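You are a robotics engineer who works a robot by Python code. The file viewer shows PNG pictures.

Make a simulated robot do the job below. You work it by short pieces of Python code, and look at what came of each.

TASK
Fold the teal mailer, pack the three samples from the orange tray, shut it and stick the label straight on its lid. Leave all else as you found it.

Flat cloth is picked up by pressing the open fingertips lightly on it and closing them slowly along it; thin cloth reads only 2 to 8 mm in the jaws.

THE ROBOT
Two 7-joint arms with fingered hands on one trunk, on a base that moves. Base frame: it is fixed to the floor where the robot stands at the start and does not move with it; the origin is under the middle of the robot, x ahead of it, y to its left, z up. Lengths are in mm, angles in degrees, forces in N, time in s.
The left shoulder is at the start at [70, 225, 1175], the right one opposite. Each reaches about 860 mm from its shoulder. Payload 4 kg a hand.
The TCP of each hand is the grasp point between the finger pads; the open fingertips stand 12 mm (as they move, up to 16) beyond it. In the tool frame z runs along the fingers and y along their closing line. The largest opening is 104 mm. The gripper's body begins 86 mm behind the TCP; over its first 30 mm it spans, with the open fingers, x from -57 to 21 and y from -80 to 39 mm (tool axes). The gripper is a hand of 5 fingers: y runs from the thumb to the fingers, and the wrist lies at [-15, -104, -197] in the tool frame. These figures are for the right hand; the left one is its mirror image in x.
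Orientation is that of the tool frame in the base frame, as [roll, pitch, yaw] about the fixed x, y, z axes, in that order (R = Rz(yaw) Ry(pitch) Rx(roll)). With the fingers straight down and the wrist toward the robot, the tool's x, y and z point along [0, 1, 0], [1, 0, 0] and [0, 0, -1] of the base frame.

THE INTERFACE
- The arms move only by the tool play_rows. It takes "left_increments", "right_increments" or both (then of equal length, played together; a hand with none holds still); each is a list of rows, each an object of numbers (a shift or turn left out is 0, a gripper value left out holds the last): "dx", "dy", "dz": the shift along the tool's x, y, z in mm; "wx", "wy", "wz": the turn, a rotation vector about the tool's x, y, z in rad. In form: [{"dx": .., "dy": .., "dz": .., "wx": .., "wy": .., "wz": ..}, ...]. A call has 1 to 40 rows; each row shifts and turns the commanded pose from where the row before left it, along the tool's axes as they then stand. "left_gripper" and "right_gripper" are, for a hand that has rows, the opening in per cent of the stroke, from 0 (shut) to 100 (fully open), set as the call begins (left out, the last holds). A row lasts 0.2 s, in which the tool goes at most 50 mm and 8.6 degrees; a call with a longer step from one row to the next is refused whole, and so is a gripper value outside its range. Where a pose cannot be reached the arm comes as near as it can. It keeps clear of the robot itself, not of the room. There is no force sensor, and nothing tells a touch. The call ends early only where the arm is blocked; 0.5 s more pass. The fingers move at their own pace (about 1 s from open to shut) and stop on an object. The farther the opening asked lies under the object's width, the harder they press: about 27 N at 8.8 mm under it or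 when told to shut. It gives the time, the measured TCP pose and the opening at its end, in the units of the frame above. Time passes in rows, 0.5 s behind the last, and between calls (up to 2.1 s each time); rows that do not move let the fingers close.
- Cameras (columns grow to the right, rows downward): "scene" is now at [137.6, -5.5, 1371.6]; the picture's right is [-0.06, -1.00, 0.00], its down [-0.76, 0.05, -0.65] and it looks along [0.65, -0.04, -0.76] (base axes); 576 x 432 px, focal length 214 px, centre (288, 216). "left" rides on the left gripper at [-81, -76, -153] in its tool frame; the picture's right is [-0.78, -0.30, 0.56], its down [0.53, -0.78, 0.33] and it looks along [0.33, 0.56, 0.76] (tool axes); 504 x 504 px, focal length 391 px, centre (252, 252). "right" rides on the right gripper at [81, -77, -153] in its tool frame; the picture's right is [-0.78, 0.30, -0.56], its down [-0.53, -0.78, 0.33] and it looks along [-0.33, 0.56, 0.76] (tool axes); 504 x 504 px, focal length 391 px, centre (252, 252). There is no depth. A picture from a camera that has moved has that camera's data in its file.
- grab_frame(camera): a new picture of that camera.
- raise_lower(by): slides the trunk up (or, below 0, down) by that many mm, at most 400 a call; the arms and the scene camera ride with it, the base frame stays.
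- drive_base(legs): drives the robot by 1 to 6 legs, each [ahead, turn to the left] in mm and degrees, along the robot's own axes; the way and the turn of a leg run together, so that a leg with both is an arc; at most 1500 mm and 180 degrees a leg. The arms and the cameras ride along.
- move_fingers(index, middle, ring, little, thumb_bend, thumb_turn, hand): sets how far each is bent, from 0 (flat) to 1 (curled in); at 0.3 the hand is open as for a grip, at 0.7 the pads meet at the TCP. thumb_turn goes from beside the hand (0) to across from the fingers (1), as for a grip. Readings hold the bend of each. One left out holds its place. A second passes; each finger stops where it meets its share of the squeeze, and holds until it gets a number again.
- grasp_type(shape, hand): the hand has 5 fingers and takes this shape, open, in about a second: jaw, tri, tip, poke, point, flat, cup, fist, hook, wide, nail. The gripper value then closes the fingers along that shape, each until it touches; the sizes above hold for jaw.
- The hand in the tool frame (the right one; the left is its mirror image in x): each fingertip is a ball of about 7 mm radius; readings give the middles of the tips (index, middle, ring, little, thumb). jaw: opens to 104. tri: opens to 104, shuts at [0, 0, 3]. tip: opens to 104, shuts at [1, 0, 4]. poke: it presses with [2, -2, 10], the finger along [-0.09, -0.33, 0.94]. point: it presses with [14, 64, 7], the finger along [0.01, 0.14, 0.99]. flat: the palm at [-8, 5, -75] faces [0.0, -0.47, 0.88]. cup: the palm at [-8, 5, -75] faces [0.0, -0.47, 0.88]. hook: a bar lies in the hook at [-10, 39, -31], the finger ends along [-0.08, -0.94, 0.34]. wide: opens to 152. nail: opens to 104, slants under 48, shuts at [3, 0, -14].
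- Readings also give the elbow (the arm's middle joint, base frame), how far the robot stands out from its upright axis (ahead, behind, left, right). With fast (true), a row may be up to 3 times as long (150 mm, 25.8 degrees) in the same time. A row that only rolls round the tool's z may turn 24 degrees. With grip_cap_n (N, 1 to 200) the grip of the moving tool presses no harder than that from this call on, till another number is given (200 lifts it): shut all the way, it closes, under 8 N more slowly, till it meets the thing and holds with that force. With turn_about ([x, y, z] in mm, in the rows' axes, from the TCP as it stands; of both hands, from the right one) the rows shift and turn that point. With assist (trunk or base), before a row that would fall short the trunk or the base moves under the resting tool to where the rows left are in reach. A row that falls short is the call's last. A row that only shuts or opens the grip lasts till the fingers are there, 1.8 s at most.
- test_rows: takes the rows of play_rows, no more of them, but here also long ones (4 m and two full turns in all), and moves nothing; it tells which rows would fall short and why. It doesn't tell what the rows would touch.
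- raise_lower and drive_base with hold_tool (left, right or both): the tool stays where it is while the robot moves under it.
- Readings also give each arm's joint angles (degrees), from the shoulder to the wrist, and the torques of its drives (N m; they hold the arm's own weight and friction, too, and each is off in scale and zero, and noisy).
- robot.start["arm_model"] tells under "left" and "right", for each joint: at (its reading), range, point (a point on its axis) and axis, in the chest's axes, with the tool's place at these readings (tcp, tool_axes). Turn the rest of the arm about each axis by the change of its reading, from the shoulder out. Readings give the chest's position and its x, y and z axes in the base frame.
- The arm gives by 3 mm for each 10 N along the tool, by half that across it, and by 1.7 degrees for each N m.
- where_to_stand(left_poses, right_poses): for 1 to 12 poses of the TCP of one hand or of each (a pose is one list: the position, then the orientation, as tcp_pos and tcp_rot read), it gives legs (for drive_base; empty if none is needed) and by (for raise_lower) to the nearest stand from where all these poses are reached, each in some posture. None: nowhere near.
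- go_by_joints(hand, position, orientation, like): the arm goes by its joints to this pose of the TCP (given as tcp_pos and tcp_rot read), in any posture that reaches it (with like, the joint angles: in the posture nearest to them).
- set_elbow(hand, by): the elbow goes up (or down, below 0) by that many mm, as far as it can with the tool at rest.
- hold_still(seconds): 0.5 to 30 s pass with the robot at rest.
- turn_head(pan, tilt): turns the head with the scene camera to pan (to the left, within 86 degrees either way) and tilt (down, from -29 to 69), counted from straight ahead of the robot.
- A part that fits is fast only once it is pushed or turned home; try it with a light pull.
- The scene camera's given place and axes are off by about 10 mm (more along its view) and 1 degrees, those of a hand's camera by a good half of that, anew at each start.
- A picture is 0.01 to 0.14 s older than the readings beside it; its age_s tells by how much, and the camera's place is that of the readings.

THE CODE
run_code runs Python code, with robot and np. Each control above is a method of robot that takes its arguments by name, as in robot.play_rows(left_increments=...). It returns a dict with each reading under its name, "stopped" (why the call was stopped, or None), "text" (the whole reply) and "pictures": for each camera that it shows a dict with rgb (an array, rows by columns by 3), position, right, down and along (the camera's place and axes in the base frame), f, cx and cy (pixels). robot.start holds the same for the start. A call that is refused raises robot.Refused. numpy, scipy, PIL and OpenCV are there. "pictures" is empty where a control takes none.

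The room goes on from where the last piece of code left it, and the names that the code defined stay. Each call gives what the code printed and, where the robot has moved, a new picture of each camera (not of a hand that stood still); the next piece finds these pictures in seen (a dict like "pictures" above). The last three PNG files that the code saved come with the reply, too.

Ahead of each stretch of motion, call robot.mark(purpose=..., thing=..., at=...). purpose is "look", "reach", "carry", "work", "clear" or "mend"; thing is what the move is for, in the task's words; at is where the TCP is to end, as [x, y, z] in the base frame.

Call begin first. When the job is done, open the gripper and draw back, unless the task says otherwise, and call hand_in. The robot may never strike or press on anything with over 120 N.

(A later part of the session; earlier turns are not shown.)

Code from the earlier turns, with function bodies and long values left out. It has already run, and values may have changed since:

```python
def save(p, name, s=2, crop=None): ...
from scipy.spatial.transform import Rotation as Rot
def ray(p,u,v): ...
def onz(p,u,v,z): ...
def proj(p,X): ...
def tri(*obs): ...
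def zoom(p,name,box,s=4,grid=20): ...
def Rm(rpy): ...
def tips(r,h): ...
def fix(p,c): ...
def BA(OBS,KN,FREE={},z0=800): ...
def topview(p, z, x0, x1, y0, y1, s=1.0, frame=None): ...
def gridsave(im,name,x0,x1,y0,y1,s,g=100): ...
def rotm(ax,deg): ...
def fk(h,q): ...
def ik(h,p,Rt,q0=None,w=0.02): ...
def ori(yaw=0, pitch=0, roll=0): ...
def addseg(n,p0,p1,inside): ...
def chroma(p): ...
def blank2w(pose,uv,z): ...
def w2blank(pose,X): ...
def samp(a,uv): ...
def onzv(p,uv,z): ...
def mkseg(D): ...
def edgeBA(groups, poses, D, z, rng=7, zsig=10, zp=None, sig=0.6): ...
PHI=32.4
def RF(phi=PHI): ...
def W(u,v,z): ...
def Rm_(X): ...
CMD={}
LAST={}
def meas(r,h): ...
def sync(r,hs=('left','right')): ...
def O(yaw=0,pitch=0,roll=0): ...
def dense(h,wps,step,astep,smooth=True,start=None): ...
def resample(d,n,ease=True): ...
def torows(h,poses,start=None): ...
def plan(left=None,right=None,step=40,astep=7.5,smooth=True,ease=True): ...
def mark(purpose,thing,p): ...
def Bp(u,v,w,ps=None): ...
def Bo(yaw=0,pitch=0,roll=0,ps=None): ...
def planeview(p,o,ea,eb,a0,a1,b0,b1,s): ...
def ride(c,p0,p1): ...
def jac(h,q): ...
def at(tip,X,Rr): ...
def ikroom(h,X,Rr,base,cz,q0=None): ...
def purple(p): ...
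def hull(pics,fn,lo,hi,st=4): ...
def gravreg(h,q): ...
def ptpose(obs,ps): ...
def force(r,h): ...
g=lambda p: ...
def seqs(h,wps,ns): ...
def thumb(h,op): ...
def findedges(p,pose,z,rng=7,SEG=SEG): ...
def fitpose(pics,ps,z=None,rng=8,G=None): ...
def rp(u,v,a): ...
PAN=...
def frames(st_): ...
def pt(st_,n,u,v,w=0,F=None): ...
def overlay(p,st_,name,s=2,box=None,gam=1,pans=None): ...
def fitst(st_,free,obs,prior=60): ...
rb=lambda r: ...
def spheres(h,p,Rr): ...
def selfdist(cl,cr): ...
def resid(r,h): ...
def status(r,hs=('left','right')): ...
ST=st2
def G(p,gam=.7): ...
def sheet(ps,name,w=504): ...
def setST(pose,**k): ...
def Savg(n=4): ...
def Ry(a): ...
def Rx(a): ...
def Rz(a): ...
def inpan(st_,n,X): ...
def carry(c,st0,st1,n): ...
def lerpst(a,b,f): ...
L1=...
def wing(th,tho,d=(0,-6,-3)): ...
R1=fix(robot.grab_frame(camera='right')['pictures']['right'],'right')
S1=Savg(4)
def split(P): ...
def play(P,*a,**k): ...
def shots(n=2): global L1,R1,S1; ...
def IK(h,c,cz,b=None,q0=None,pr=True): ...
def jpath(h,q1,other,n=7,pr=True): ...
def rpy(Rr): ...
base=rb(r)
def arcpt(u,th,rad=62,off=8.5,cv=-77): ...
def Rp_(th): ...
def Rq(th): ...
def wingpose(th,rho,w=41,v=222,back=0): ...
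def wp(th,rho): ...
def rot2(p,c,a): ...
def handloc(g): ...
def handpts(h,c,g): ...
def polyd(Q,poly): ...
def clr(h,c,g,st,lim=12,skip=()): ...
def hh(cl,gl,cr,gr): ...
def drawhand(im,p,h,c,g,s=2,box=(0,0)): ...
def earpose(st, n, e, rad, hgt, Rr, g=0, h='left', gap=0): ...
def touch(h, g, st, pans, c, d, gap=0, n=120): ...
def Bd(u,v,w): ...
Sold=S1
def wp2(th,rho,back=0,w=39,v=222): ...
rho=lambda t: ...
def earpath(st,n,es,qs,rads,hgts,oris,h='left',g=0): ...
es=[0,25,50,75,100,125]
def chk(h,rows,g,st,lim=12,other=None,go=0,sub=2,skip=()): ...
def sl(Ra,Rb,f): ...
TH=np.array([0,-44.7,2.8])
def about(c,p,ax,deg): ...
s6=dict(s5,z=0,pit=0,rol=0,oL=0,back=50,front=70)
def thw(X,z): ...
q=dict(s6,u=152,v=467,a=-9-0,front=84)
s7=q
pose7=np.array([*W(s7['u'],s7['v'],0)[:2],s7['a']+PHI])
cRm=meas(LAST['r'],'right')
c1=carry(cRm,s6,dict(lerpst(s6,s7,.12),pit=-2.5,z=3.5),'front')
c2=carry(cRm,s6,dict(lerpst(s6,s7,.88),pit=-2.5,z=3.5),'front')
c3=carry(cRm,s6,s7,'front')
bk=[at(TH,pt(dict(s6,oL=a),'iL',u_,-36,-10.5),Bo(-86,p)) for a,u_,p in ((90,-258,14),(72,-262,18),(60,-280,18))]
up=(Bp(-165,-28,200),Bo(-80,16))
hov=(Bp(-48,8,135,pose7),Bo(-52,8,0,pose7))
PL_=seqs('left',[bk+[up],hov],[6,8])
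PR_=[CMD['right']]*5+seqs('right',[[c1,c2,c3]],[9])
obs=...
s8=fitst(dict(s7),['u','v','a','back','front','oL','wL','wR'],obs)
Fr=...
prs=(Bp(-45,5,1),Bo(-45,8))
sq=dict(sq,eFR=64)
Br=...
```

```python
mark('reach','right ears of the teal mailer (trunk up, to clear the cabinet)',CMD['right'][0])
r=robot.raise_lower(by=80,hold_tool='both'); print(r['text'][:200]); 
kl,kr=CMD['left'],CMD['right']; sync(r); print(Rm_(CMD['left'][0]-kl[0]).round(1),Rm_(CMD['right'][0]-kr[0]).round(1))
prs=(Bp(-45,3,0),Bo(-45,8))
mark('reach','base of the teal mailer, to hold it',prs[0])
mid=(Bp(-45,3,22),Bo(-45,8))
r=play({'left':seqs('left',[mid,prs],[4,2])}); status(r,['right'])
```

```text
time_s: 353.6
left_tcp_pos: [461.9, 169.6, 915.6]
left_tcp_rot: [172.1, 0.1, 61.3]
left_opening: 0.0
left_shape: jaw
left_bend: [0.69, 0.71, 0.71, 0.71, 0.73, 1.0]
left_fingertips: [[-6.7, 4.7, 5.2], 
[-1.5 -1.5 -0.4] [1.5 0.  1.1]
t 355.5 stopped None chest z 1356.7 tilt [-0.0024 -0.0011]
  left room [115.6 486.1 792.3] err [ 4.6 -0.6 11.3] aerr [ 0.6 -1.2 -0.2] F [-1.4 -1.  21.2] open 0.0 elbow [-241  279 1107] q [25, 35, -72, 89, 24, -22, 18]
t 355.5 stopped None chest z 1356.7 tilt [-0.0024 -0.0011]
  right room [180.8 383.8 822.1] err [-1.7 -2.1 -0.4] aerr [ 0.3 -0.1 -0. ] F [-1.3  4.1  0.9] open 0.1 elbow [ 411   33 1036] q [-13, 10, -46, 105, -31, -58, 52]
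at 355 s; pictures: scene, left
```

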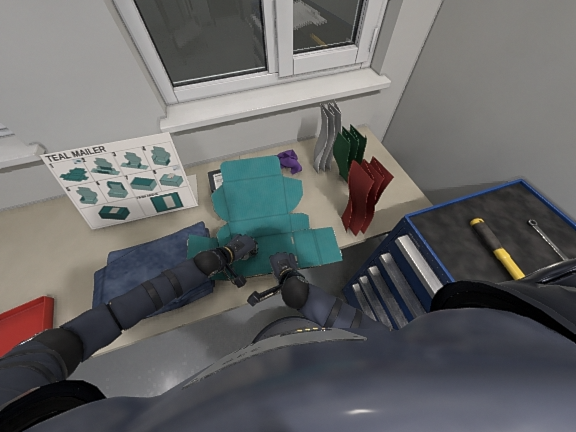

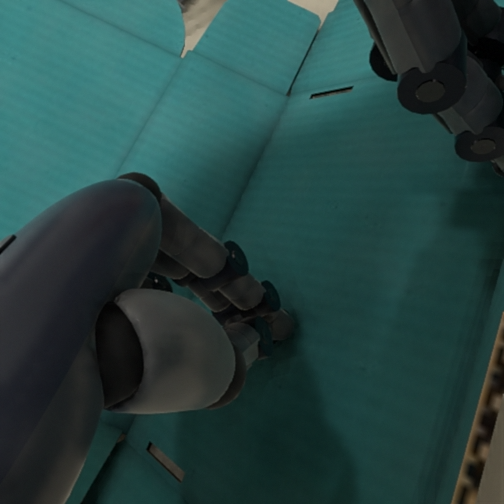

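```python
shots()
sq=dict(s8,front=70,back=48,wR=0)
res=[]
for yaw in (25,35,45,55):
  for pit in (10,20,30):
    for rol in (-10,0,10):
      for rad in (56,62,68):
        for hg in (50,58,66):
            c,s=earpose(sq,'eBR',0,rad,hg,Bo(yaw,pit,rol),0,'right')
            o=clr('right',c,0,s,40); w=Rm_(c[0]+c[1]@[-15,-104,-197])
            X,rr,nm=handpts('right',c,0); Y=inpan(s,'eBR',X); k=(polyd(Y,PAN['eBR'][3])-rr).argmin()
            nz=-Y[k,2]/(rr[k]+3)
            res.append((min(o.get('wR',(40,))[0],o.get('table',(40,))[0]),round(nz,2),int(w[0]),yaw,pit,rol,rad,hg,nm[k],inpan(s,'base',c[0]).round().tolist()))
ok=[x for x in res if x[0]>=4 and x[1]>.6]; ok.sort(key=lambda x:x[2])
for x in ok[:15]: print(x)
zoom(G(S1,.7),'a.png',(320,140,410,250),8)
```

```text
(6, np.float64(0.63), 444, 35, 20, 0, 68, 50, 'th2', [186.0, 133.0, 17.0])
(6, np.float64(0.79), 464, 45, 30, -10, 68, 50, 'idx1', [185.0, 132.0, 18.0])
(7, np.float64(0.66), 466, 45, 20, 0, 68, 50, 'th2', [186.0, 126.0, 23.0])
(7, np.float64(0.63), 468, 35, 30, 10, 62, 58, 'th1', [179.0, 143.0, 19.0])
(10, np.float64(0.8), 472, 35, 30, 10, 68, 50, 'th2', [185.0, 127.0, 22.0])
(8, np.float64(0.8), 473, 35, 30, 10, 68, 58, 'th2', [185.0, 132.0, 28.0])
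(5, np.float64(0.8), 474, 35, 30, 10, 68, 66, 'th2', [186.0, 138.0, 34.0])
(6, np.float64(0.77), 475, 45, 30, 0, 62, 50, 'th2', [180.0, 131.0, 18.0])
(10, np.float64(0.87), 480, 45, 30, 0, 68, 50, 'idx1', [186.0, 127.0, 22.0])
(6, np.float64(0.7), 487, 55, 20, 0, 68, 50, 'idx1', [185.0, 128.0, 22.0])
(6, np.float64(0.79), 490, 55, 30, -10, 68, 58, 'idx1', [185.0, 135.0, 26.0])
(8, np.float64(0.7), 491, 45, 30, 10, 62, 50, 'th2', [180.0, 130.0, 20.0])
(4, np.float64(0.7), 492, 45, 30, 10, 62, 58, 'th2', [179.0, 135.0, 26.0])
(4, np.float64(0.62), 493, 55, 30, 0, 56, 50, 'th1', [173.0, 134.0, 16.0])
(7, np.float64(0.64), 498, 55, 30, 0, 62, 50, 'idx1', [180.0, 131.0, 19.0])
at 355 s; pictures: a.png
```

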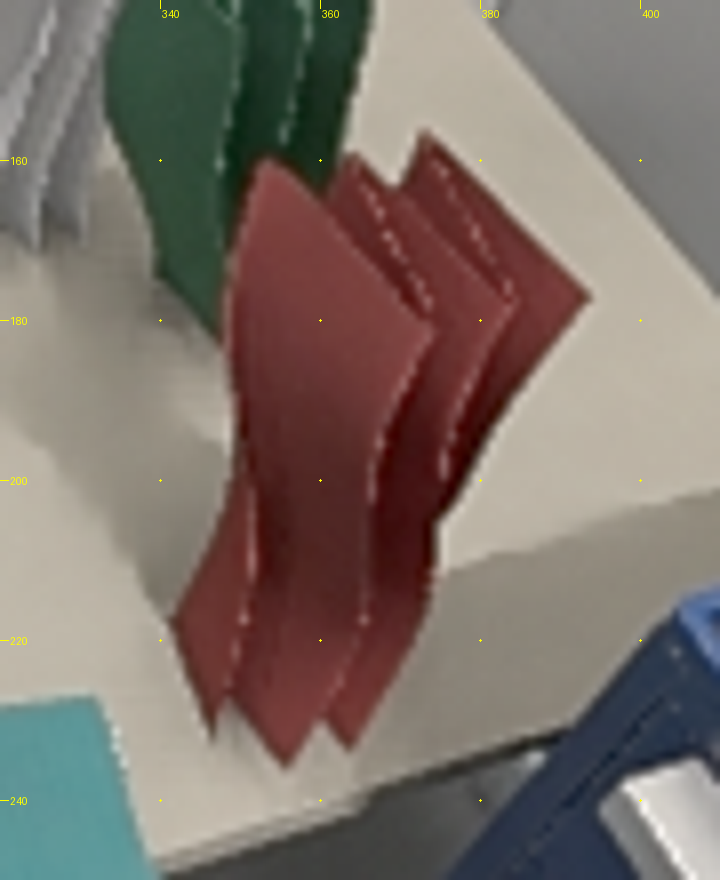

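```python
for a,b in (((359,139),(353.3,159.3)),((383.3,161),(374.3,181)),((381.5,136),(373.3,156))):
    x=tri((Sold,*a),(S1,*b)); print(Rm_(x[0] if isinstance(x,tuple) else x).round())
Br=earpath(sq,'eBR',[0,25,50,75,100],[48,54,62,64,58],[68,60,54,52,54],[54,44,36,30,26],[Bo(y,p,ro) for y,p,ro in zip([44,46,50,54,58],[29,29,29,30,30],[-10,-10,-8,-5,0])],h='right')
Bw=[c for c,s in Br]; c0=Bw[0]; Rc=CMD['right'][1]
w1=(CMD['right'][0]+[0,0,62],Rc); w2=(Bp(125,-15,100),sl(Rc,c0[1],.45)); w3=(Bp(218,95,50),sl(Rc,c0[1],.92)); w4=(Bp(208,142,26),c0[1])
P1=plan(right=[w1,w2,w3,w4,c0])
chk('right',P1['right'],lambda i:35 if i<4 else 0,sq,other=CMD['left'])
for c,s in Br: print(inpan(s,'base',c[0]).round(),clr('right',c,0,s),Rm_(c[0]+c[1]@[-15,-104,-197]).round())
play({'right':P1['right']+Bw[1:]},test=True)
```

```text
[ 521.  607. 1025.]
[ 533.  496. 1034.]
[ 599.  606. 1017.]
0 [ 42 -85  58] {'front': (1, 'th2')} (46, 'cam', 'cam') wrist [ 206  268 1027]
1 [ 45 -82  91] {'front': (-4, 'thT')} (65, 'idx0', 'idx2') wrist [ 210  270 1060]
2 [ 63 -67 102] {} (74, 'idx0', 'idx2') wrist [ 237  274 1065]
3 [ 91 -43 101] {} (88, 'idx0', 'idx2') wrist [ 279  283 1054]
4 [118 -20  99] {} (113, 'idx0', 'idx2') wrist [ 321  294 1042]
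5 [143   6  90] {} (133, 'idx0', 'idx2') wrist [ 359  311 1026]
6 [165  33  78] {} (155, 'idx0', 'idx2') wrist [ 395  330 1006]
7 [188  60  66] {} (179, 'idx0', 'idx2') wrist [431 351 986]
8 [208  87  54] {} (202, 'idx0', 'idx1') wrist [465 373 965]
9 [213 117  39] {'eBR': (2, 'idx2')} (213, 'idx1', 'idx1') wrist [481 402 945]
10 [198 132  27] {'eBR': (3, 'idx2')} (205, 'idx1', 'idx1') wrist [472 420 931]
11 [186 130  25] {'eBR': (0, 'idx1'), 'wR': (8, 'idx1')} (193, 'idx1', 'idx1') wrist [460 419 928]
[186. 130.  25.] {'eBR': (0, 'idx1'), 'wR': (8, 'idx1')} [460. 419. 928.]
[188. 110.  31.] {'eBR': (0, 'idx1')} [464. 403. 934.]
[183.  80.  39.] {'eBR': (0, 'idx1')} [469. 384. 943.]
[166.  53.  45.] {'eBR': (0, 'idx1')} [463. 373. 945.]
[136.  41.  53.] {'eBR': (0, 'idx1')} [448. 383. 952.]
16 rows: every row is in reach
right fingertips at the last pose, as now bent (base frame): [[571.0, 23.0, 830.0], [588.0, 19.0, 830.0], [603.0, 15.0, 832.0], [617.0, 4.0, 843.0], [575.0, 11.0, 826.0]]
at 355 s; pictures: scene
```

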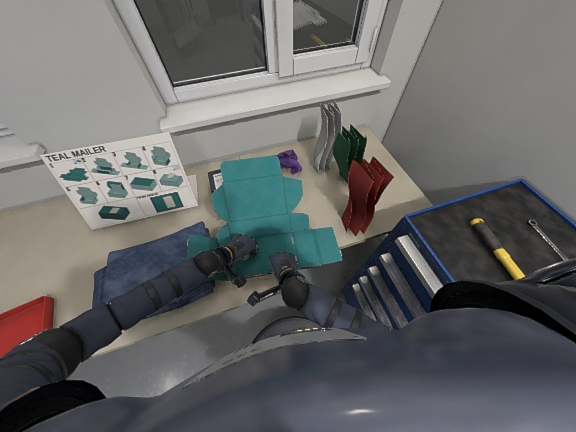

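```python
w0=(CMD['right'][0]+Bd(0,-8,8),Rc); w1=(CMD['right'][0]+Bd(2,-10,66),Rc); w3=(Bp(224,95,50),sl(Rc,c0[1],.92)); w4=(Bp(212,146,26),c0[1])
P1=plan(right=[w0,w1,w2,w3,w4,c0])['right']
mark('clear','front wall of the teal mailer',w1[0])
r=play({'right':[CMD['right']]+P1[:4]},rg=30,quiet=True)
mark('reach','back-right ear of the teal mailer',c0[0])
r=play({'right':P1[4:]},rg=0)
shots()
overlay(S1,sq,'a.png',s=5,box=(170,140,370,300));overlay(R1,sq,'c.png',s=2,gam=.7)
```

```text
t 360.8 stopped None chest z 1358.0 tilt [-0.0016 -0.0018]
  right room [360.9 578.7 801.4] err [ 2.2  2.8 -4.3] aerr [ 0.   0.1 -0.1] F [2.9 2.2 2.5] open 0.0 elbow [ 549  174 1096] q [18, 34, -52, 68, -8, 10, 35]
at 361 s; pictures: scene, right, a.png, c.png
```

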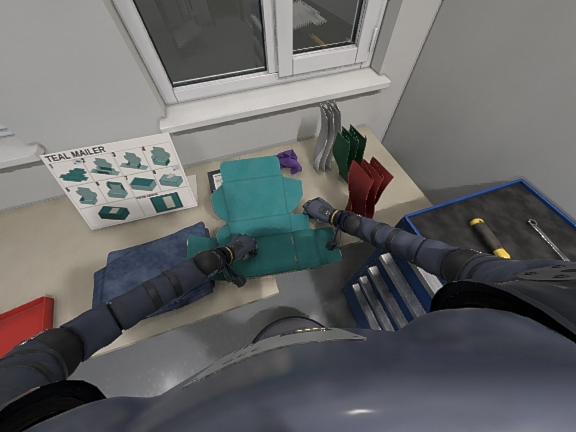

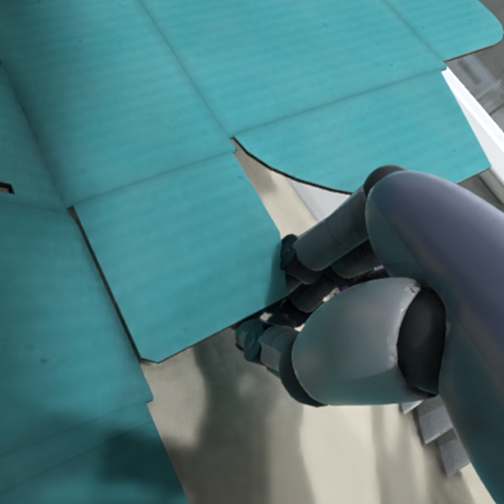

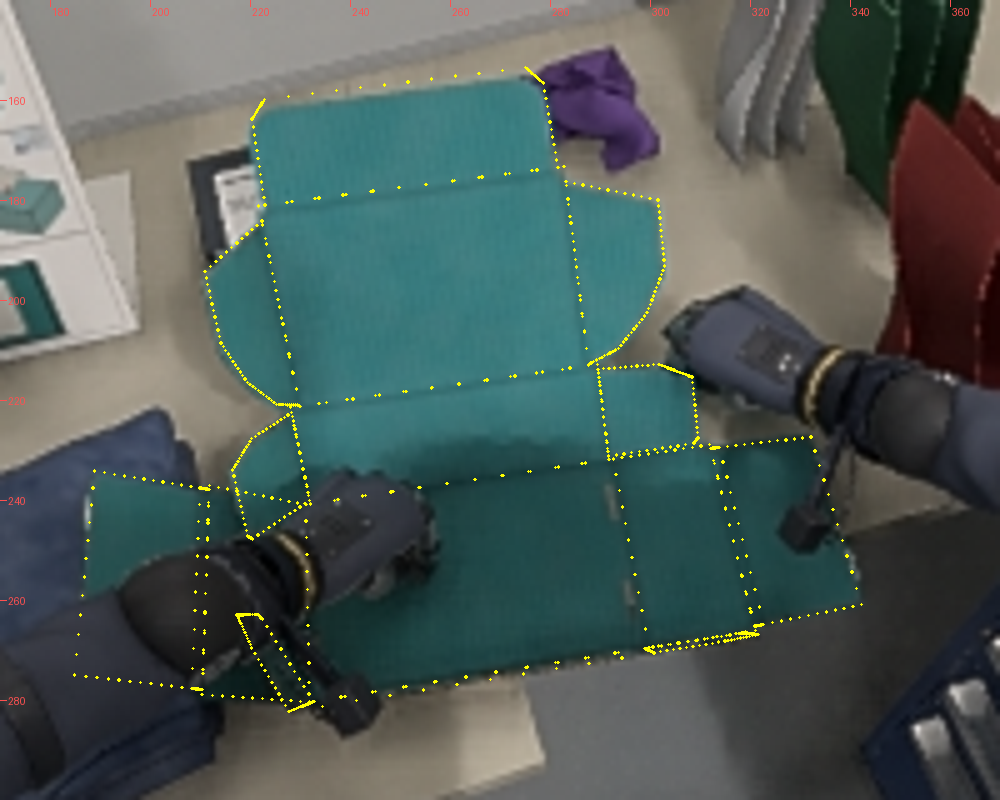

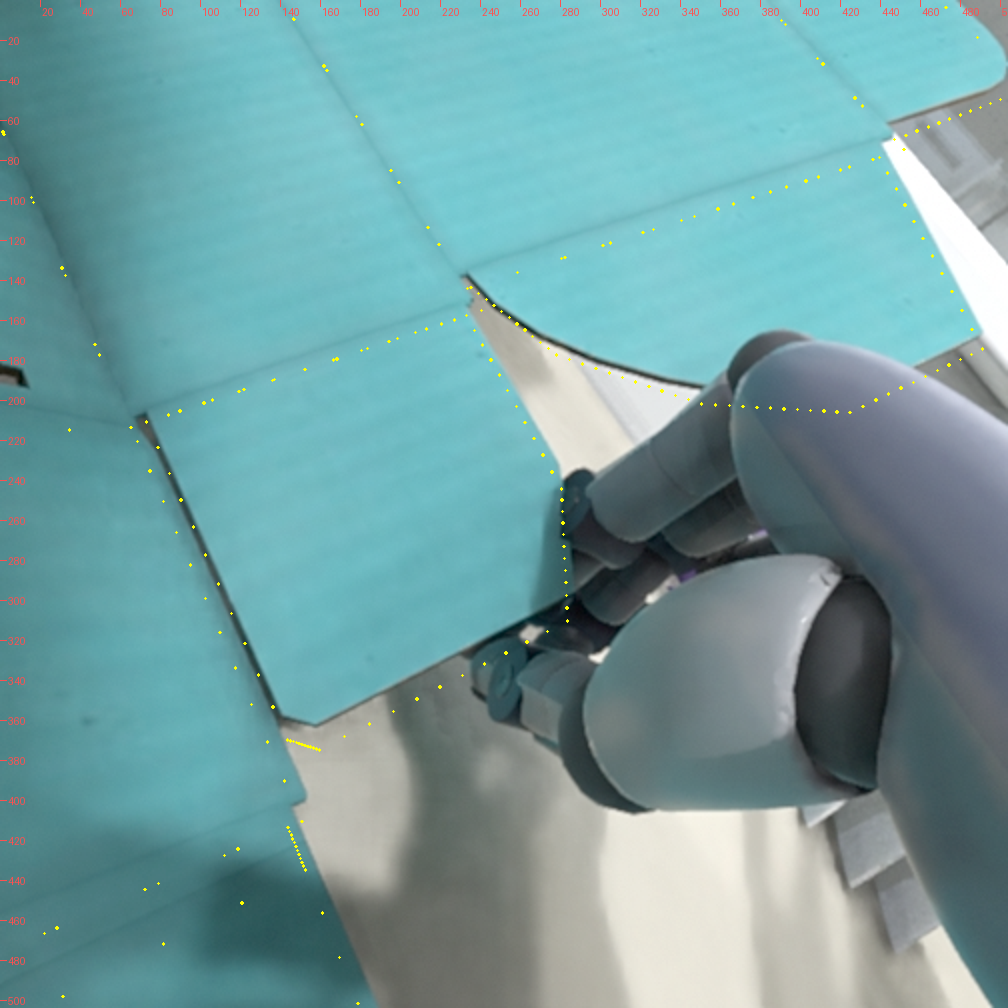

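```python
def eargrip(st,n='eBR',rad=54,s_=38,lean=38,tw=8):
    Rr,t=frames(st)[n]; y=Rr[:,2]; z=-np.cos(np.radians(lean))*Rr[:,1]-np.sin(np.radians(lean))*Rr[:,0]
    M=np.stack([np.cross(y,z),y,z],1)@Rz(-tw)
    return (pt(st,n,117.5+rad,77+s_,-1.5),M)
sq.update(u=sq['u']-1.5)
pose=np.array([*W(sq['u'],sq['v'],0)[:2],sq['a']+PHI])
for q,e in ((50,95),(60,110),(75,122),(92,128),(92,120)):
    st=dict(sq,back=q,eBR=e); c=eargrip(st)
    print(q,e,inpan(st,'base',c[0]).round(),clr('right',c,0,st,15),hh(CMD['left'],0,c,0),'wrist',Rm_(c[0]+c[1]@[-15,-104,-197]).round(), 'L',clr('left',meas(LAST['r'],'left'),0,st,15)); IK('right',c,1357,q0=[18,34,-52,68,-8,10,35])
st=dict(sq,back=50,eBR=80); cs=eargrip(st)
for e in (52,62,80,100): print(e,clr('right',cs,75,dict(st,eBR=e),15),hh(CMD['left'],0,cs,75))
print(inpan(st,'base',cs[0]).round(), (frames(st)['base'][0].T@cs[1]).T.round(2))
```

```text
50 95 [114.  60.  64.] {'eBR': (-2, 'idxT')} (83, 'idx0', 'idx1') wrist [ 371.  533. 1046.] L {'base': (-1, 'thT'), 'table': (1, 'thT')}
right [62, 30, -103, 73, -69, 38, 115] e 0.0 elbow [ 544  338 1216] wrist [ 372  533 1046]
60 110 [100.  52.  59.] {'eBR': (-2, 'idxT')} (62, 'idx0', 'idx1') wrist [ 318.  479. 1053.] L {'base': (-1, 'thT'), 'table': (1, 'thT')}
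right [42, 30, -76, 87, 53, -49, -26] e 0.0 elbow [ 539  279 1141] wrist [ 318  479 1053]
75 122 [90. 42. 49.] {'back': (8, 'lit2'), 'lid': (8, 'lit2'), 'eBR': (-2, 'idxT')} (42, 'idx0', 'idx0') wrist [ 268.  412. 1033.] L {'base': (-1, 'thT'), 'table': (1, 'thT')}
right [33, 28, -76, 94, 14, -54, 3] e 0.0 elbow [ 522  248 1107] wrist [ 269  412 1033]
92 128 [85. 32. 36.] {'back': (4, 'lit2'), 'lid': (4, 'lit2'), 'eBR': (-2, 'idxT')} (28, 'idx0', 'idx0') wrist [239. 348. 986.] L {'base': (-1, 'thT'), 'back': (11, 'lit1'), 'lid': (14, 'lit0'), 'table': (1, 'thT')}
right [14, 22, -64, 93, -23, -53, 10] e 0.0 elbow [ 482  168 1055] wrist [239 348 986]
92 120 [92. 28. 36.] {'back': (10, 'lit2'), 'lid': (10, 'lit2'), 'eBR': (-2, 'idxT')} (40, 'idx0', 'idx0') wrist [264. 344. 986.] L {'base': (-1, 'thT'), 'back': (11, 'lit1'), 'lid': (14, 'lit0'), 'table': (1, 'thT')}
right [16, 27, -68, 96, -18, -47, 7] e 0.0 elbow [ 510  173 1068] wrist [264 344 986]
52 {'eBR': (1, 'th1')} (81, 'idx0', 'idx2')
62 {'eBR': (12, 'th1')} (81, 'idx0', 'idx2')
80 {} (81, 'idx0', 'idx2')
100 {'eBR': (13, 'idxT')} (81, 'idx0', 'idx2')
[128.  61.  63.] [[ 0.27 -0.96  0.01]
 [-0.96 -0.27  0.11]
 [-0.11 -0.04 -0.99]]
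at 361 s; pictures: none, as the robot has not moved
```

```python
Br=earpath(sq,'eBR',[25,50,75,105],[54,62,62,56],[56,52,52,54],[44,36,30,27],[Bo(y,p,ro) for y,p,ro in zip([46,50,54,58],[29,29,30,30],[-10,-8,-5,0])],h='right')
Bw=[c for c,s in Br]
Rg=eargrip(dict(sq,back=55,eBR=112),lean=36)[1]
cs=(Bp(136,52,62),Rg)
for e in (52,62,80,100): print(e,clr('right',cs,75,dict(sq,back=49,eBR=e),15))
x1=(Bp(160,42,92),sl(Bw[-1][1],Rg,.35)); x2=(Bp(150,48,118),sl(Bw[-1][1],Rg,.7)); x3=(Bp(138,52,100),Rg)
t=play({'right':seqs('right',[Bw,[x1,x2,x3,cs]],[8,8])},test=True); assert 'short' not in t['text']
mark('work','back-right ear of the teal mailer',Bw[-1][0])
r=play({'right':seqs('right',[Bw],[8])})
P=seqs('right',[[x1,x2],[x3,cs]],[4,5])
chk('right',P,lambda i:0 if i<3 else min(75,25*(i-2)),dict(sq,back=49,eBR=58))
shots()
overlay(S1,dict(sq,eBR=105,back=52),'a.png',s=5,box=(170,140,370,300));overlay(R1,dict(sq,eBR=105,back=52),'c.png',s=2,gam=.7)
```

```text
52 {'eBR': (14, 'thT')}
62 {}
80 {}
100 {'eBR': (9, 'midT')}
18 rows: every row is in reach
right fingertips at the last pose, as now bent (base frame): [[578.0, 22.0, 836.0], [596.0, 25.0, 837.0], [612.0, 32.0, 840.0], [625.0, 39.0, 852.0], [587.0, 20.0, 840.0]]
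t 363.5 stopped None chest z 1357.9 tilt [-0.0017 -0.0013]
  right room [289.2 498.7 835.1] err [ 0.4  0.2 -1.5] aerr [-0.1 -0.1  0. ] F [ 1.7 -0.6  1.1] open 0.0 elbow [ 591  177 1128] q [22, 44, -68, 84, -6, 12, 45]
0 [138  43  65] {'eBR': (-8, 'lit2')}  wrist [444 394 978]
1 [156  42  87] {'eBR': (-7, 'ringT')}  wrist [ 449  411 1025]
2 [154  46 108] {'eBR': (9, 'ringT')}  wrist [ 424  444 1075]
3 [150  48 118] {}  wrist [ 406  461 1096]
4 [147  49 113] {}  wrist [ 393  471 1097]
5 [140  51 102] {}  wrist [ 363  492 1097]
6 [137  52  87] {}  wrist [ 356  497 1083]
7 [136  52  70] {}  wrist [ 355  498 1066]
8 [136  52  62] {}  wrist [ 354  498 1058]
at 363 s; pictures: scene, right, a.png, c.png
```

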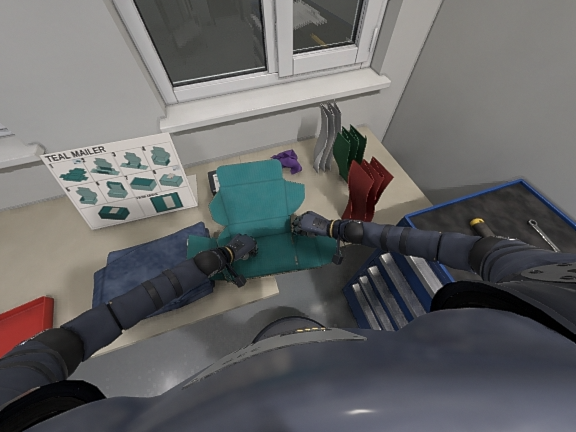

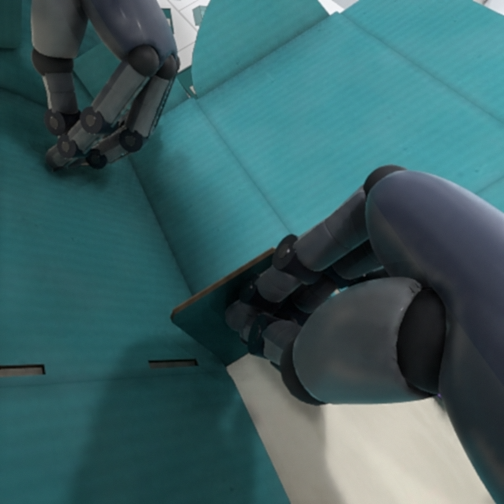

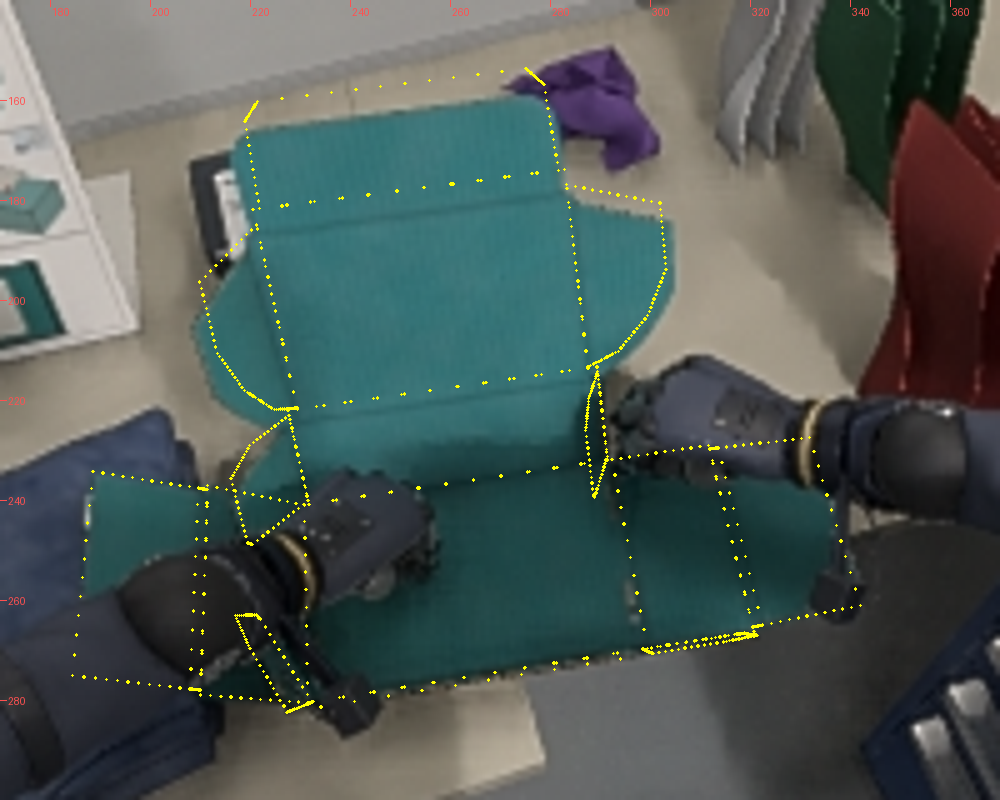

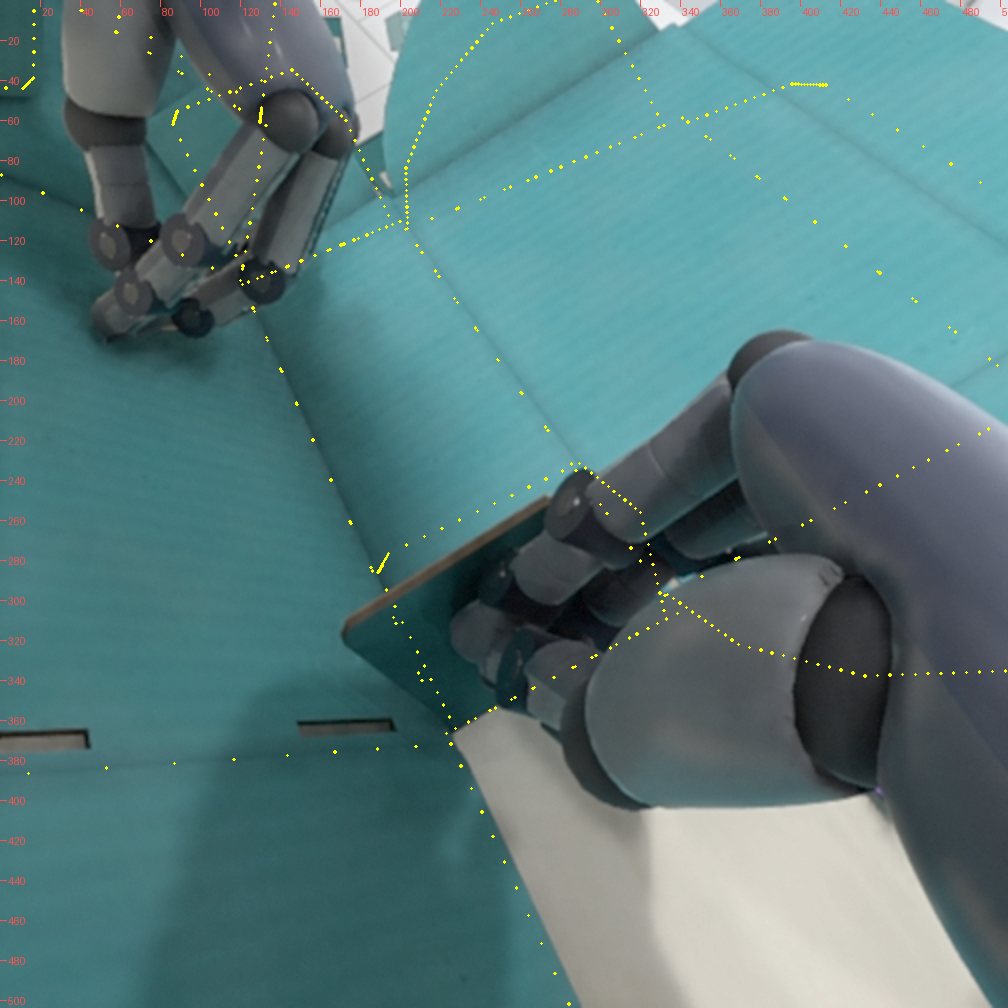

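```python
mark('reach','back-right ear of the teal mailer, to hold the back wall',cs[0])
r=play({'right':P[:3]},quiet=True)
r=play({'right':P[3:]},rg=75)
shots()
overlay(S1,dict(sq,eBR=58,back=52),'a.png',s=5,box=(170,140,370,300));overlay(R1,dict(sq,eBR=58,back=52),'c.png',s=2,gam=.7);overlay(L1,dict(sq,eBR=58,back=52),'b.png',s=2,gam=.7)
```

```text
t 369.4 stopped None chest z 1359.0 tilt [-0.0016 -0.0012]
  right room [296.4 505.6 841.9] err [ 0.5 -1.  -1.1] aerr [0.1 0.1 0.2] F [-0.2 -0.2  0.3] open 78.3 elbow [ 555  292 1169] q [47, 34, -81, 84, 67, -49, -30]
at 369 s; pictures: scene, right, a.png, c.png, b.png
```

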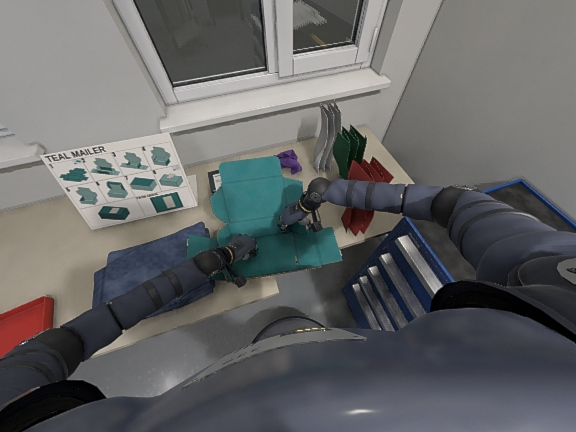

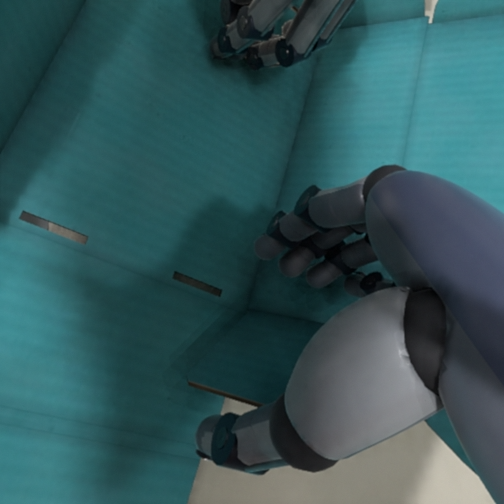

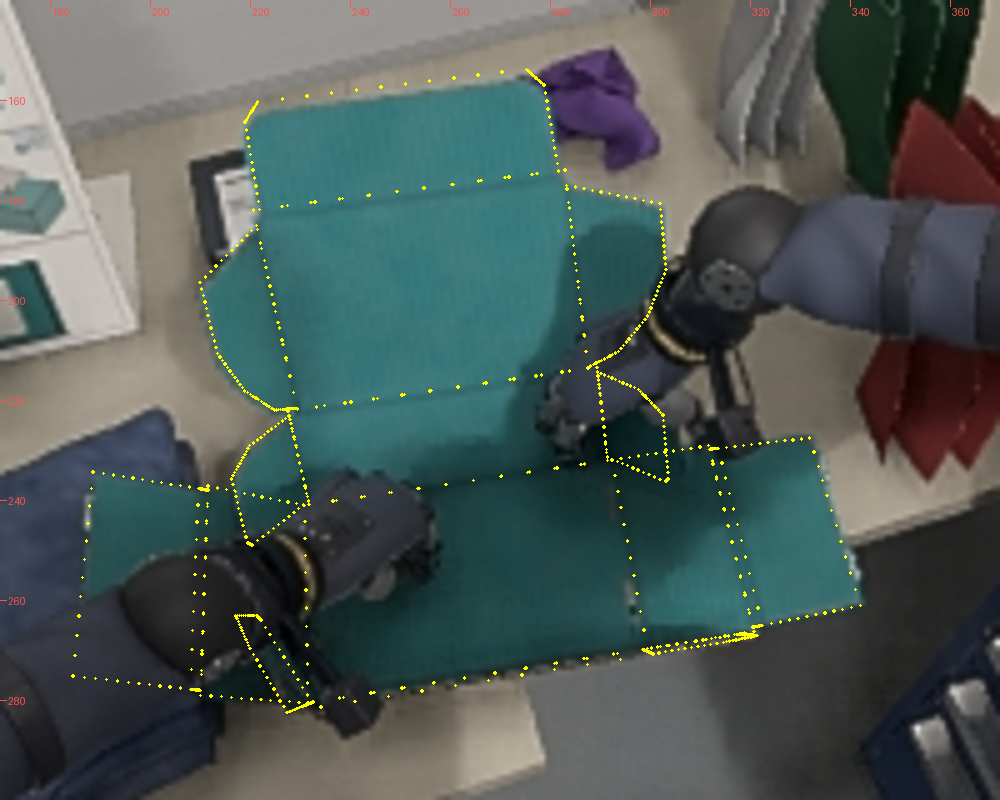

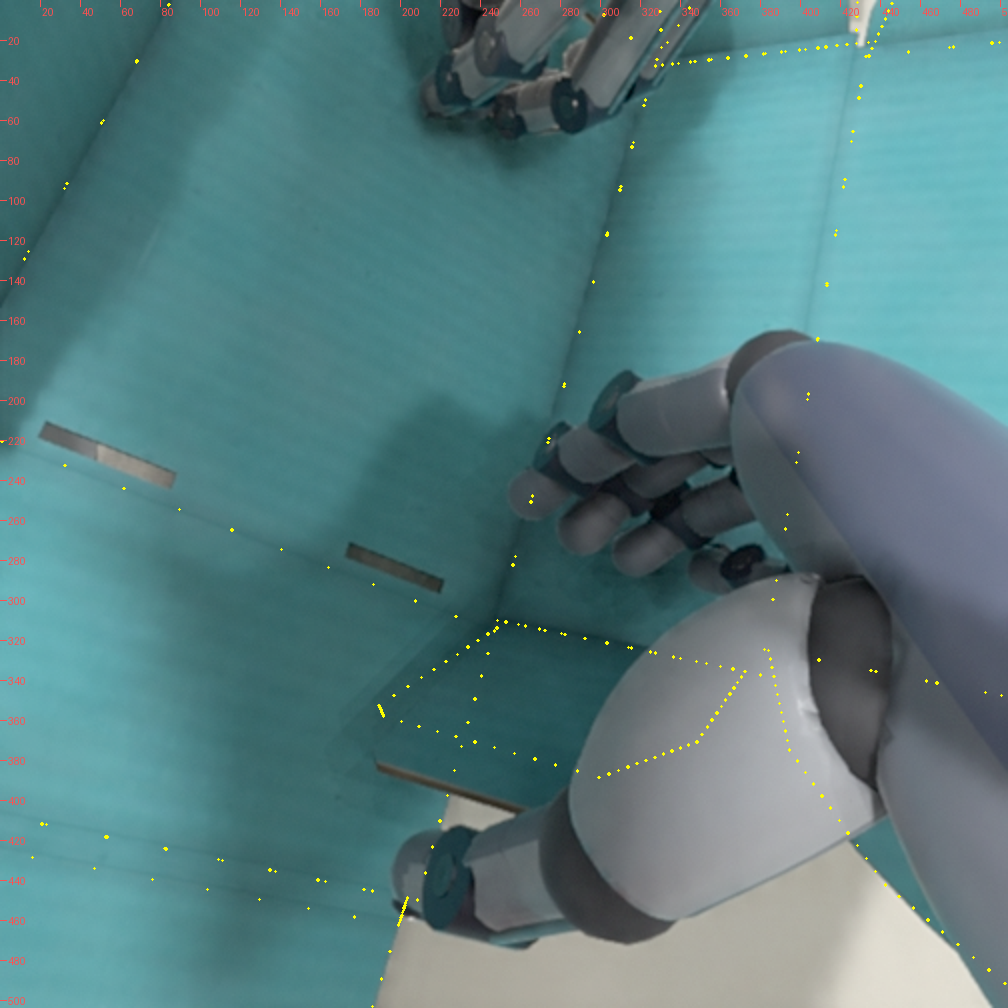

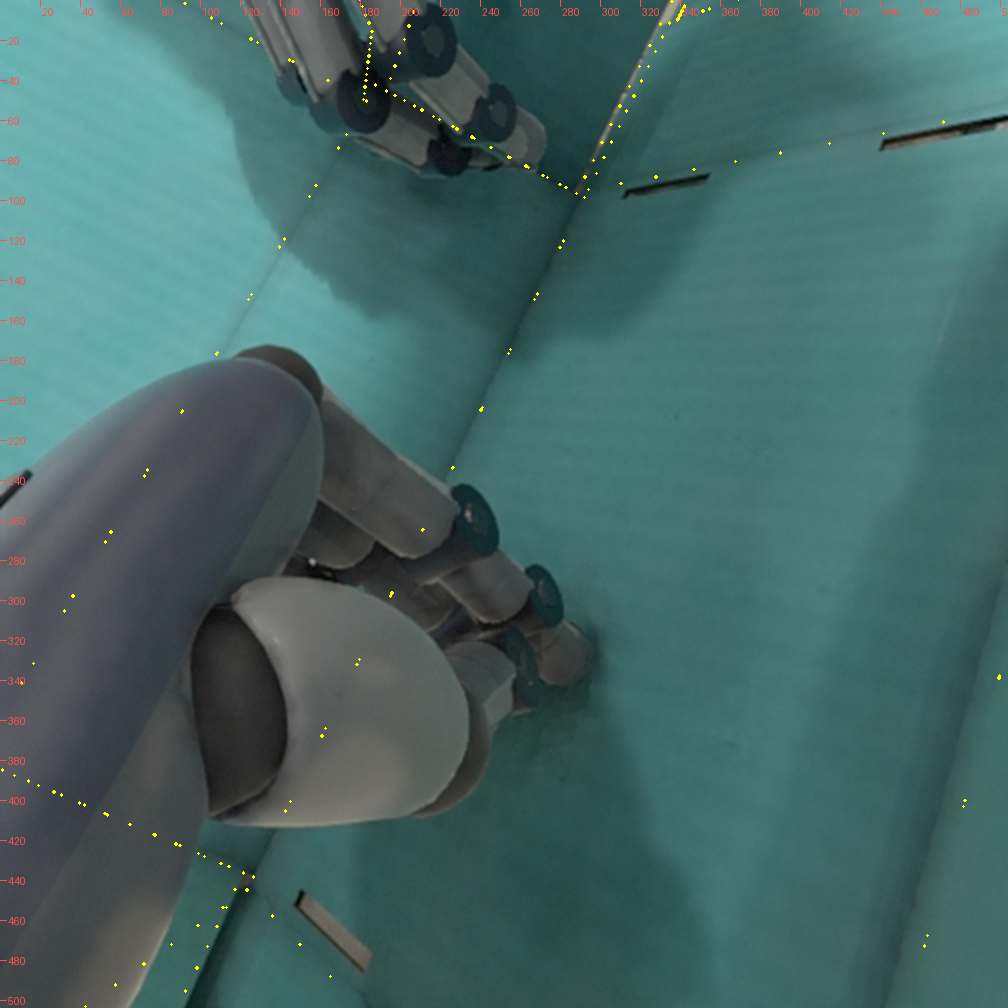

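```python
obs=[(R1,('base',115.3,55.5),(221,293)),(R1,('base',115.3,24.5),(174,275)),(R1,('base',115.3,-24.5),(87,240)),(R1,('base',115.3,-55.5),(21,215)),(R1,('eBR',190,84),(190,382)),(R1,('back',-117.5,156),(430,22)),
(L1,('base',115.3,55.5),(311,97)),(L1,('base',115.3,24.5),(354,88)),(L1,('base',115.3,-24.5),(440,73)),(L1,('base',-115.3,55.5),(150,447)),(L1,('base',-115.3,24.5),(184,485)),(S1,('lid',110.5,308),(283,175.5)),(S1,('iL',-280,70.6),(188.5,234))]
s9=fitst(dict(sq,eBR=50,back=53),['u','v','a','back','eBR','oL'],obs)
pose=np.array([*W(s9['u'],s9['v'],0)[:2],s9['a']+PHI]); ST.update(s9)
print('thumb in ear',inpan(s9,'eBR',tips(LAST['r'],'right')[4]).round(1))
TH40=np.array([0,-28.5,3])
Rg=CMD['right'][1]
T=[]
for e,q,w in ((s9['eBR'],s9['back'],-16),(62,55,-10.5),(80,56,-10.5),(98,57,-10.5)):
    st=dict(s9,eBR=e,back=q); c=at(TH40,pt(st,'eBR',117.5+57,77+33,w),Rg); T.append(c)
    print(e,inpan(st,'base',c[0]).round(),clr('right',c,40,st,15),hh(CMD['left'],0,c,40))
st=dict(s9,eBR=112,back=57); cg=eargrip(st,rad=55,s_=36,lean=36); print(inpan(st,'base',cg[0]).round())
chk('right',seqs('right',[T[0]],[3]),lambda i:(64,52,40)[i],s9)
```

```text
{'u': 153.6, 'v': 477.2, 'a': -9.4, 'back': 52.8, 'eBR': 48.4, 'oL': 41.9} res [-1.2  2.8 -0.8  1.9  0.4  2.2  2.6  1.4  0.3 -0.   5.2 -0.3  5.8 -0.7
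  5.3  1.   5.8  1.  -2.1  5.1 -1.6  1.3  0.4 -1.4  0.1  0.1]
thumb in ear [211.2 111.5  -3.4]
48.4 [139.  76.  42.] {'back': (-9, 'ring2'), 'lid': (-8, 'lit1'), 'eBR': (-11, 'th1'), 'wR': (0, 'lit2')} (96, 'idx1', 'idx1')
62 [125.  64.  50.] {'back': (-3, 'litT'), 'lid': (1, 'lit2'), 'eBR': (-11, 'th1'), 'wR': (11, 'lit2')} (80, 'idx0', 'idx1')
80 [110.  55.  54.] {'back': (5, 'litT'), 'lid': (9, 'lit2'), 'eBR': (-7, 'th1')} (64, 'idx0', 'idx1')
98 [92. 51. 56.] {'back': (8, 'litT'), 'lid': (12, 'lit2'), 'eBR': (-2, 'th1')} (47, 'idx0', 'idx1')
[98. 53. 58.]
0 [137  60  55] {'back': (3, 'litT'), 'eBR': (2, 'thT'), 'lid': (7, 'lit2')}  wrist [ 357  505 1052]
1 [138  68  49] {'back': (-7, 'litT'), 'lid': (-1, 'lit2'), 'eBR': (-6, 'th2'), 'wR': (5, 'lit2')}  wrist [ 359  513 1045]
2 [139  76  42] {'back': (-9, 'lit2'), 'lid': (-8, 'lit1'), 'eBR': (-11, 'th1'), 'wR': (0, 'lit2')}  wrist [ 362  521 1039]
at 369 s; pictures: none, as the robot has not moved
```

```python
from scipy.optimize import minimize
def costT(x,st,g,Rref,w):
    Rr=Rot.from_rotvec(np.radians(x[:3])).as_matrix()@Rref; c=at(np.array([0,-8-.52*g,3]),pt(st,'eBR',117.5+x[3],77+x[4],w),Rr)
    X,rr,nm=handpts('right',c,g);F=frames(st);pen=0
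    for n in ('back','lid','wR','eBR','base','oR'):
        d=polyd((X-F[n][1])@F[n][0],PAN[n][3])-rr
        m=np.array([(-2 if n=='eBR' and k.startswith('th') else 6) for k in nm]); pen+=(np.minimum(d-m,0)**2).sum()
    return pen*3+(x[:3]**2).sum()/60+max(0,x[3]-62)**2+(x[3]-58)**2/30+(x[4]-33)**2/30+max(0,14-x[4])**2,c
T=[]
for e,q,w in ((48.4,52.8,-13),(62,55,-10.5),(80,56,-10.5),(98,57,-10.5)):
    st=dict(s9,eBR=e,back=q); so=minimize(lambda x:costT(x,st,40,Rg,w)[0],[0,0,0,58,30],method='Powell',options=dict(xtol=.3,ftol=.01)); c=costT(so.x,st,40,Rg,w)[1]; T.append(c)
    print(e,so.x.round(),inpan(st,'base',c[0]).round(),clr('right',c,40,st,15),hh(CMD['left'],0,c,40),Rm_(c[0]+c[1]@[-15,-104,-197]).round())
chk('right',seqs('right',[T[0]],[3]),lambda i:(64,52,40)[i],s9)
```

```text
48.4 [18.  2.  7. 62. 33.] [140.  68.  55.] {'back': (9, 'litT'), 'lid': (9, 'litT'), 'eBR': (-2, 'th2'), 'wR': (9, 'litT')} (104, 'idx0', 'idx1') [ 422.  493. 1023.]
62 [13.  8.  0. 62. 33.] [128.  60.  60.] {'back': (7, 'litT'), 'lid': (9, 'litT'), 'eBR': (-2, 'th2'), 'wR': (10, 'litT')} (92, 'idx0', 'idx1') [ 403.  507. 1033.]
80 [ 6.  0.  0. 60. 33.] [110.  53.  59.] {'back': (13, 'litT'), 'eBR': (-2, 'th1')} (66, 'idx0', 'idx1') [ 349.  490. 1048.]
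98 [ 0. -0.  0. 58. 33.] [91. 50. 56.] {'back': (9, 'litT'), 'lid': (13, 'lit2'), 'eBR': (-2, 'th1')} (46, 'idx0', 'idx1') [ 310.  503. 1053.]
0 [137  58  60] {'back': (10, 'litT'), 'eBR': (3, 'thT')}  wrist [ 378  495 1049]
1 [139  63  57] {'back': (9, 'litT'), 'lid': (11, 'litT'), 'eBR': (-3, 'thT'), 'wR': (12, 'litT')}  wrist [ 400  493 1037]
2 [140  68  55] {'back': (8, 'litT'), 'lid': (9, 'litT'), 'eBR': (-6, 'th2'), 'wR': (9, 'litT')}  wrist [ 422  493 1023]
at 369 s; pictures: none, as the robot has not moved
```

```python
T0=(T[0][0]+T[0][1][:,1]*11,T[0][1])
P0=seqs('right',[T0],[3]); chk('right',P0,76,s9)
cg=eargrip(dict(s9,eBR=112,back=57),rad=55,s_=36,lean=36)
mark('reach','back-right ear of the teal mailer, to hold the back wall',cg[0])
r=play({'right':P0},quiet=True)
r=play({'right':seqs('right',[T[1:3]+[(T[2][0]*.35+cg[0]*.65,sl(T[2][1],cg[1],.65))]],[5])},rg=35,quiet=True)
r=play({'right':seqs('right',[cg,cg],[2,3])},rg=0)
shots(); st=dict(s9,eBR=112,back=57)
print([inpan(st,'eBR',t).round(1) for t in tips(r,'right')])
overlay(S1,st,'a.png',s=5,box=(170,140,370,300));overlay(R1,st,'c.png',s=2,gam=.7);overlay(L1,st,'b.png',s=2,gam=.7)
```

```text
0 [134  58  60] {'back': (10, 'litT'), 'eBR': (6, 'thT')}  wrist [ 374  496 1049]
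1 [131  63  58] {'back': (9, 'litT'), 'lid': (10, 'litT'), 'eBR': (2, 'th2')}  wrist [ 393  495 1038]
2 [129  69  56] {'back': (8, 'litT'), 'lid': (9, 'litT'), 'eBR': (0, 'th1')}  wrist [ 411  495 1024]
t 373.5 stopped None chest z 1356.9 tilt [-0.0017 -0.0013]
  right room [258.3 513.6 834.5] err [-0.9 -0.2 -4.8] aerr [-0.1 -0.   0.3] F [-0.3 -0.  -0.1] open 8.3 elbow [ 533  308 1164] q [48, 30, -84, 83, 62, -47, -24]
[array([174.3, 104.1,  -2.5]), array([160.4, 112.5,   6.9]), array([148. , 125.4,   5.2]), array([143.5, 143. ,   9. ]), array([167.1, 109.2, -17.8])]
at 374 s; pictures: scene, right, a.png, c.png, b.png
```

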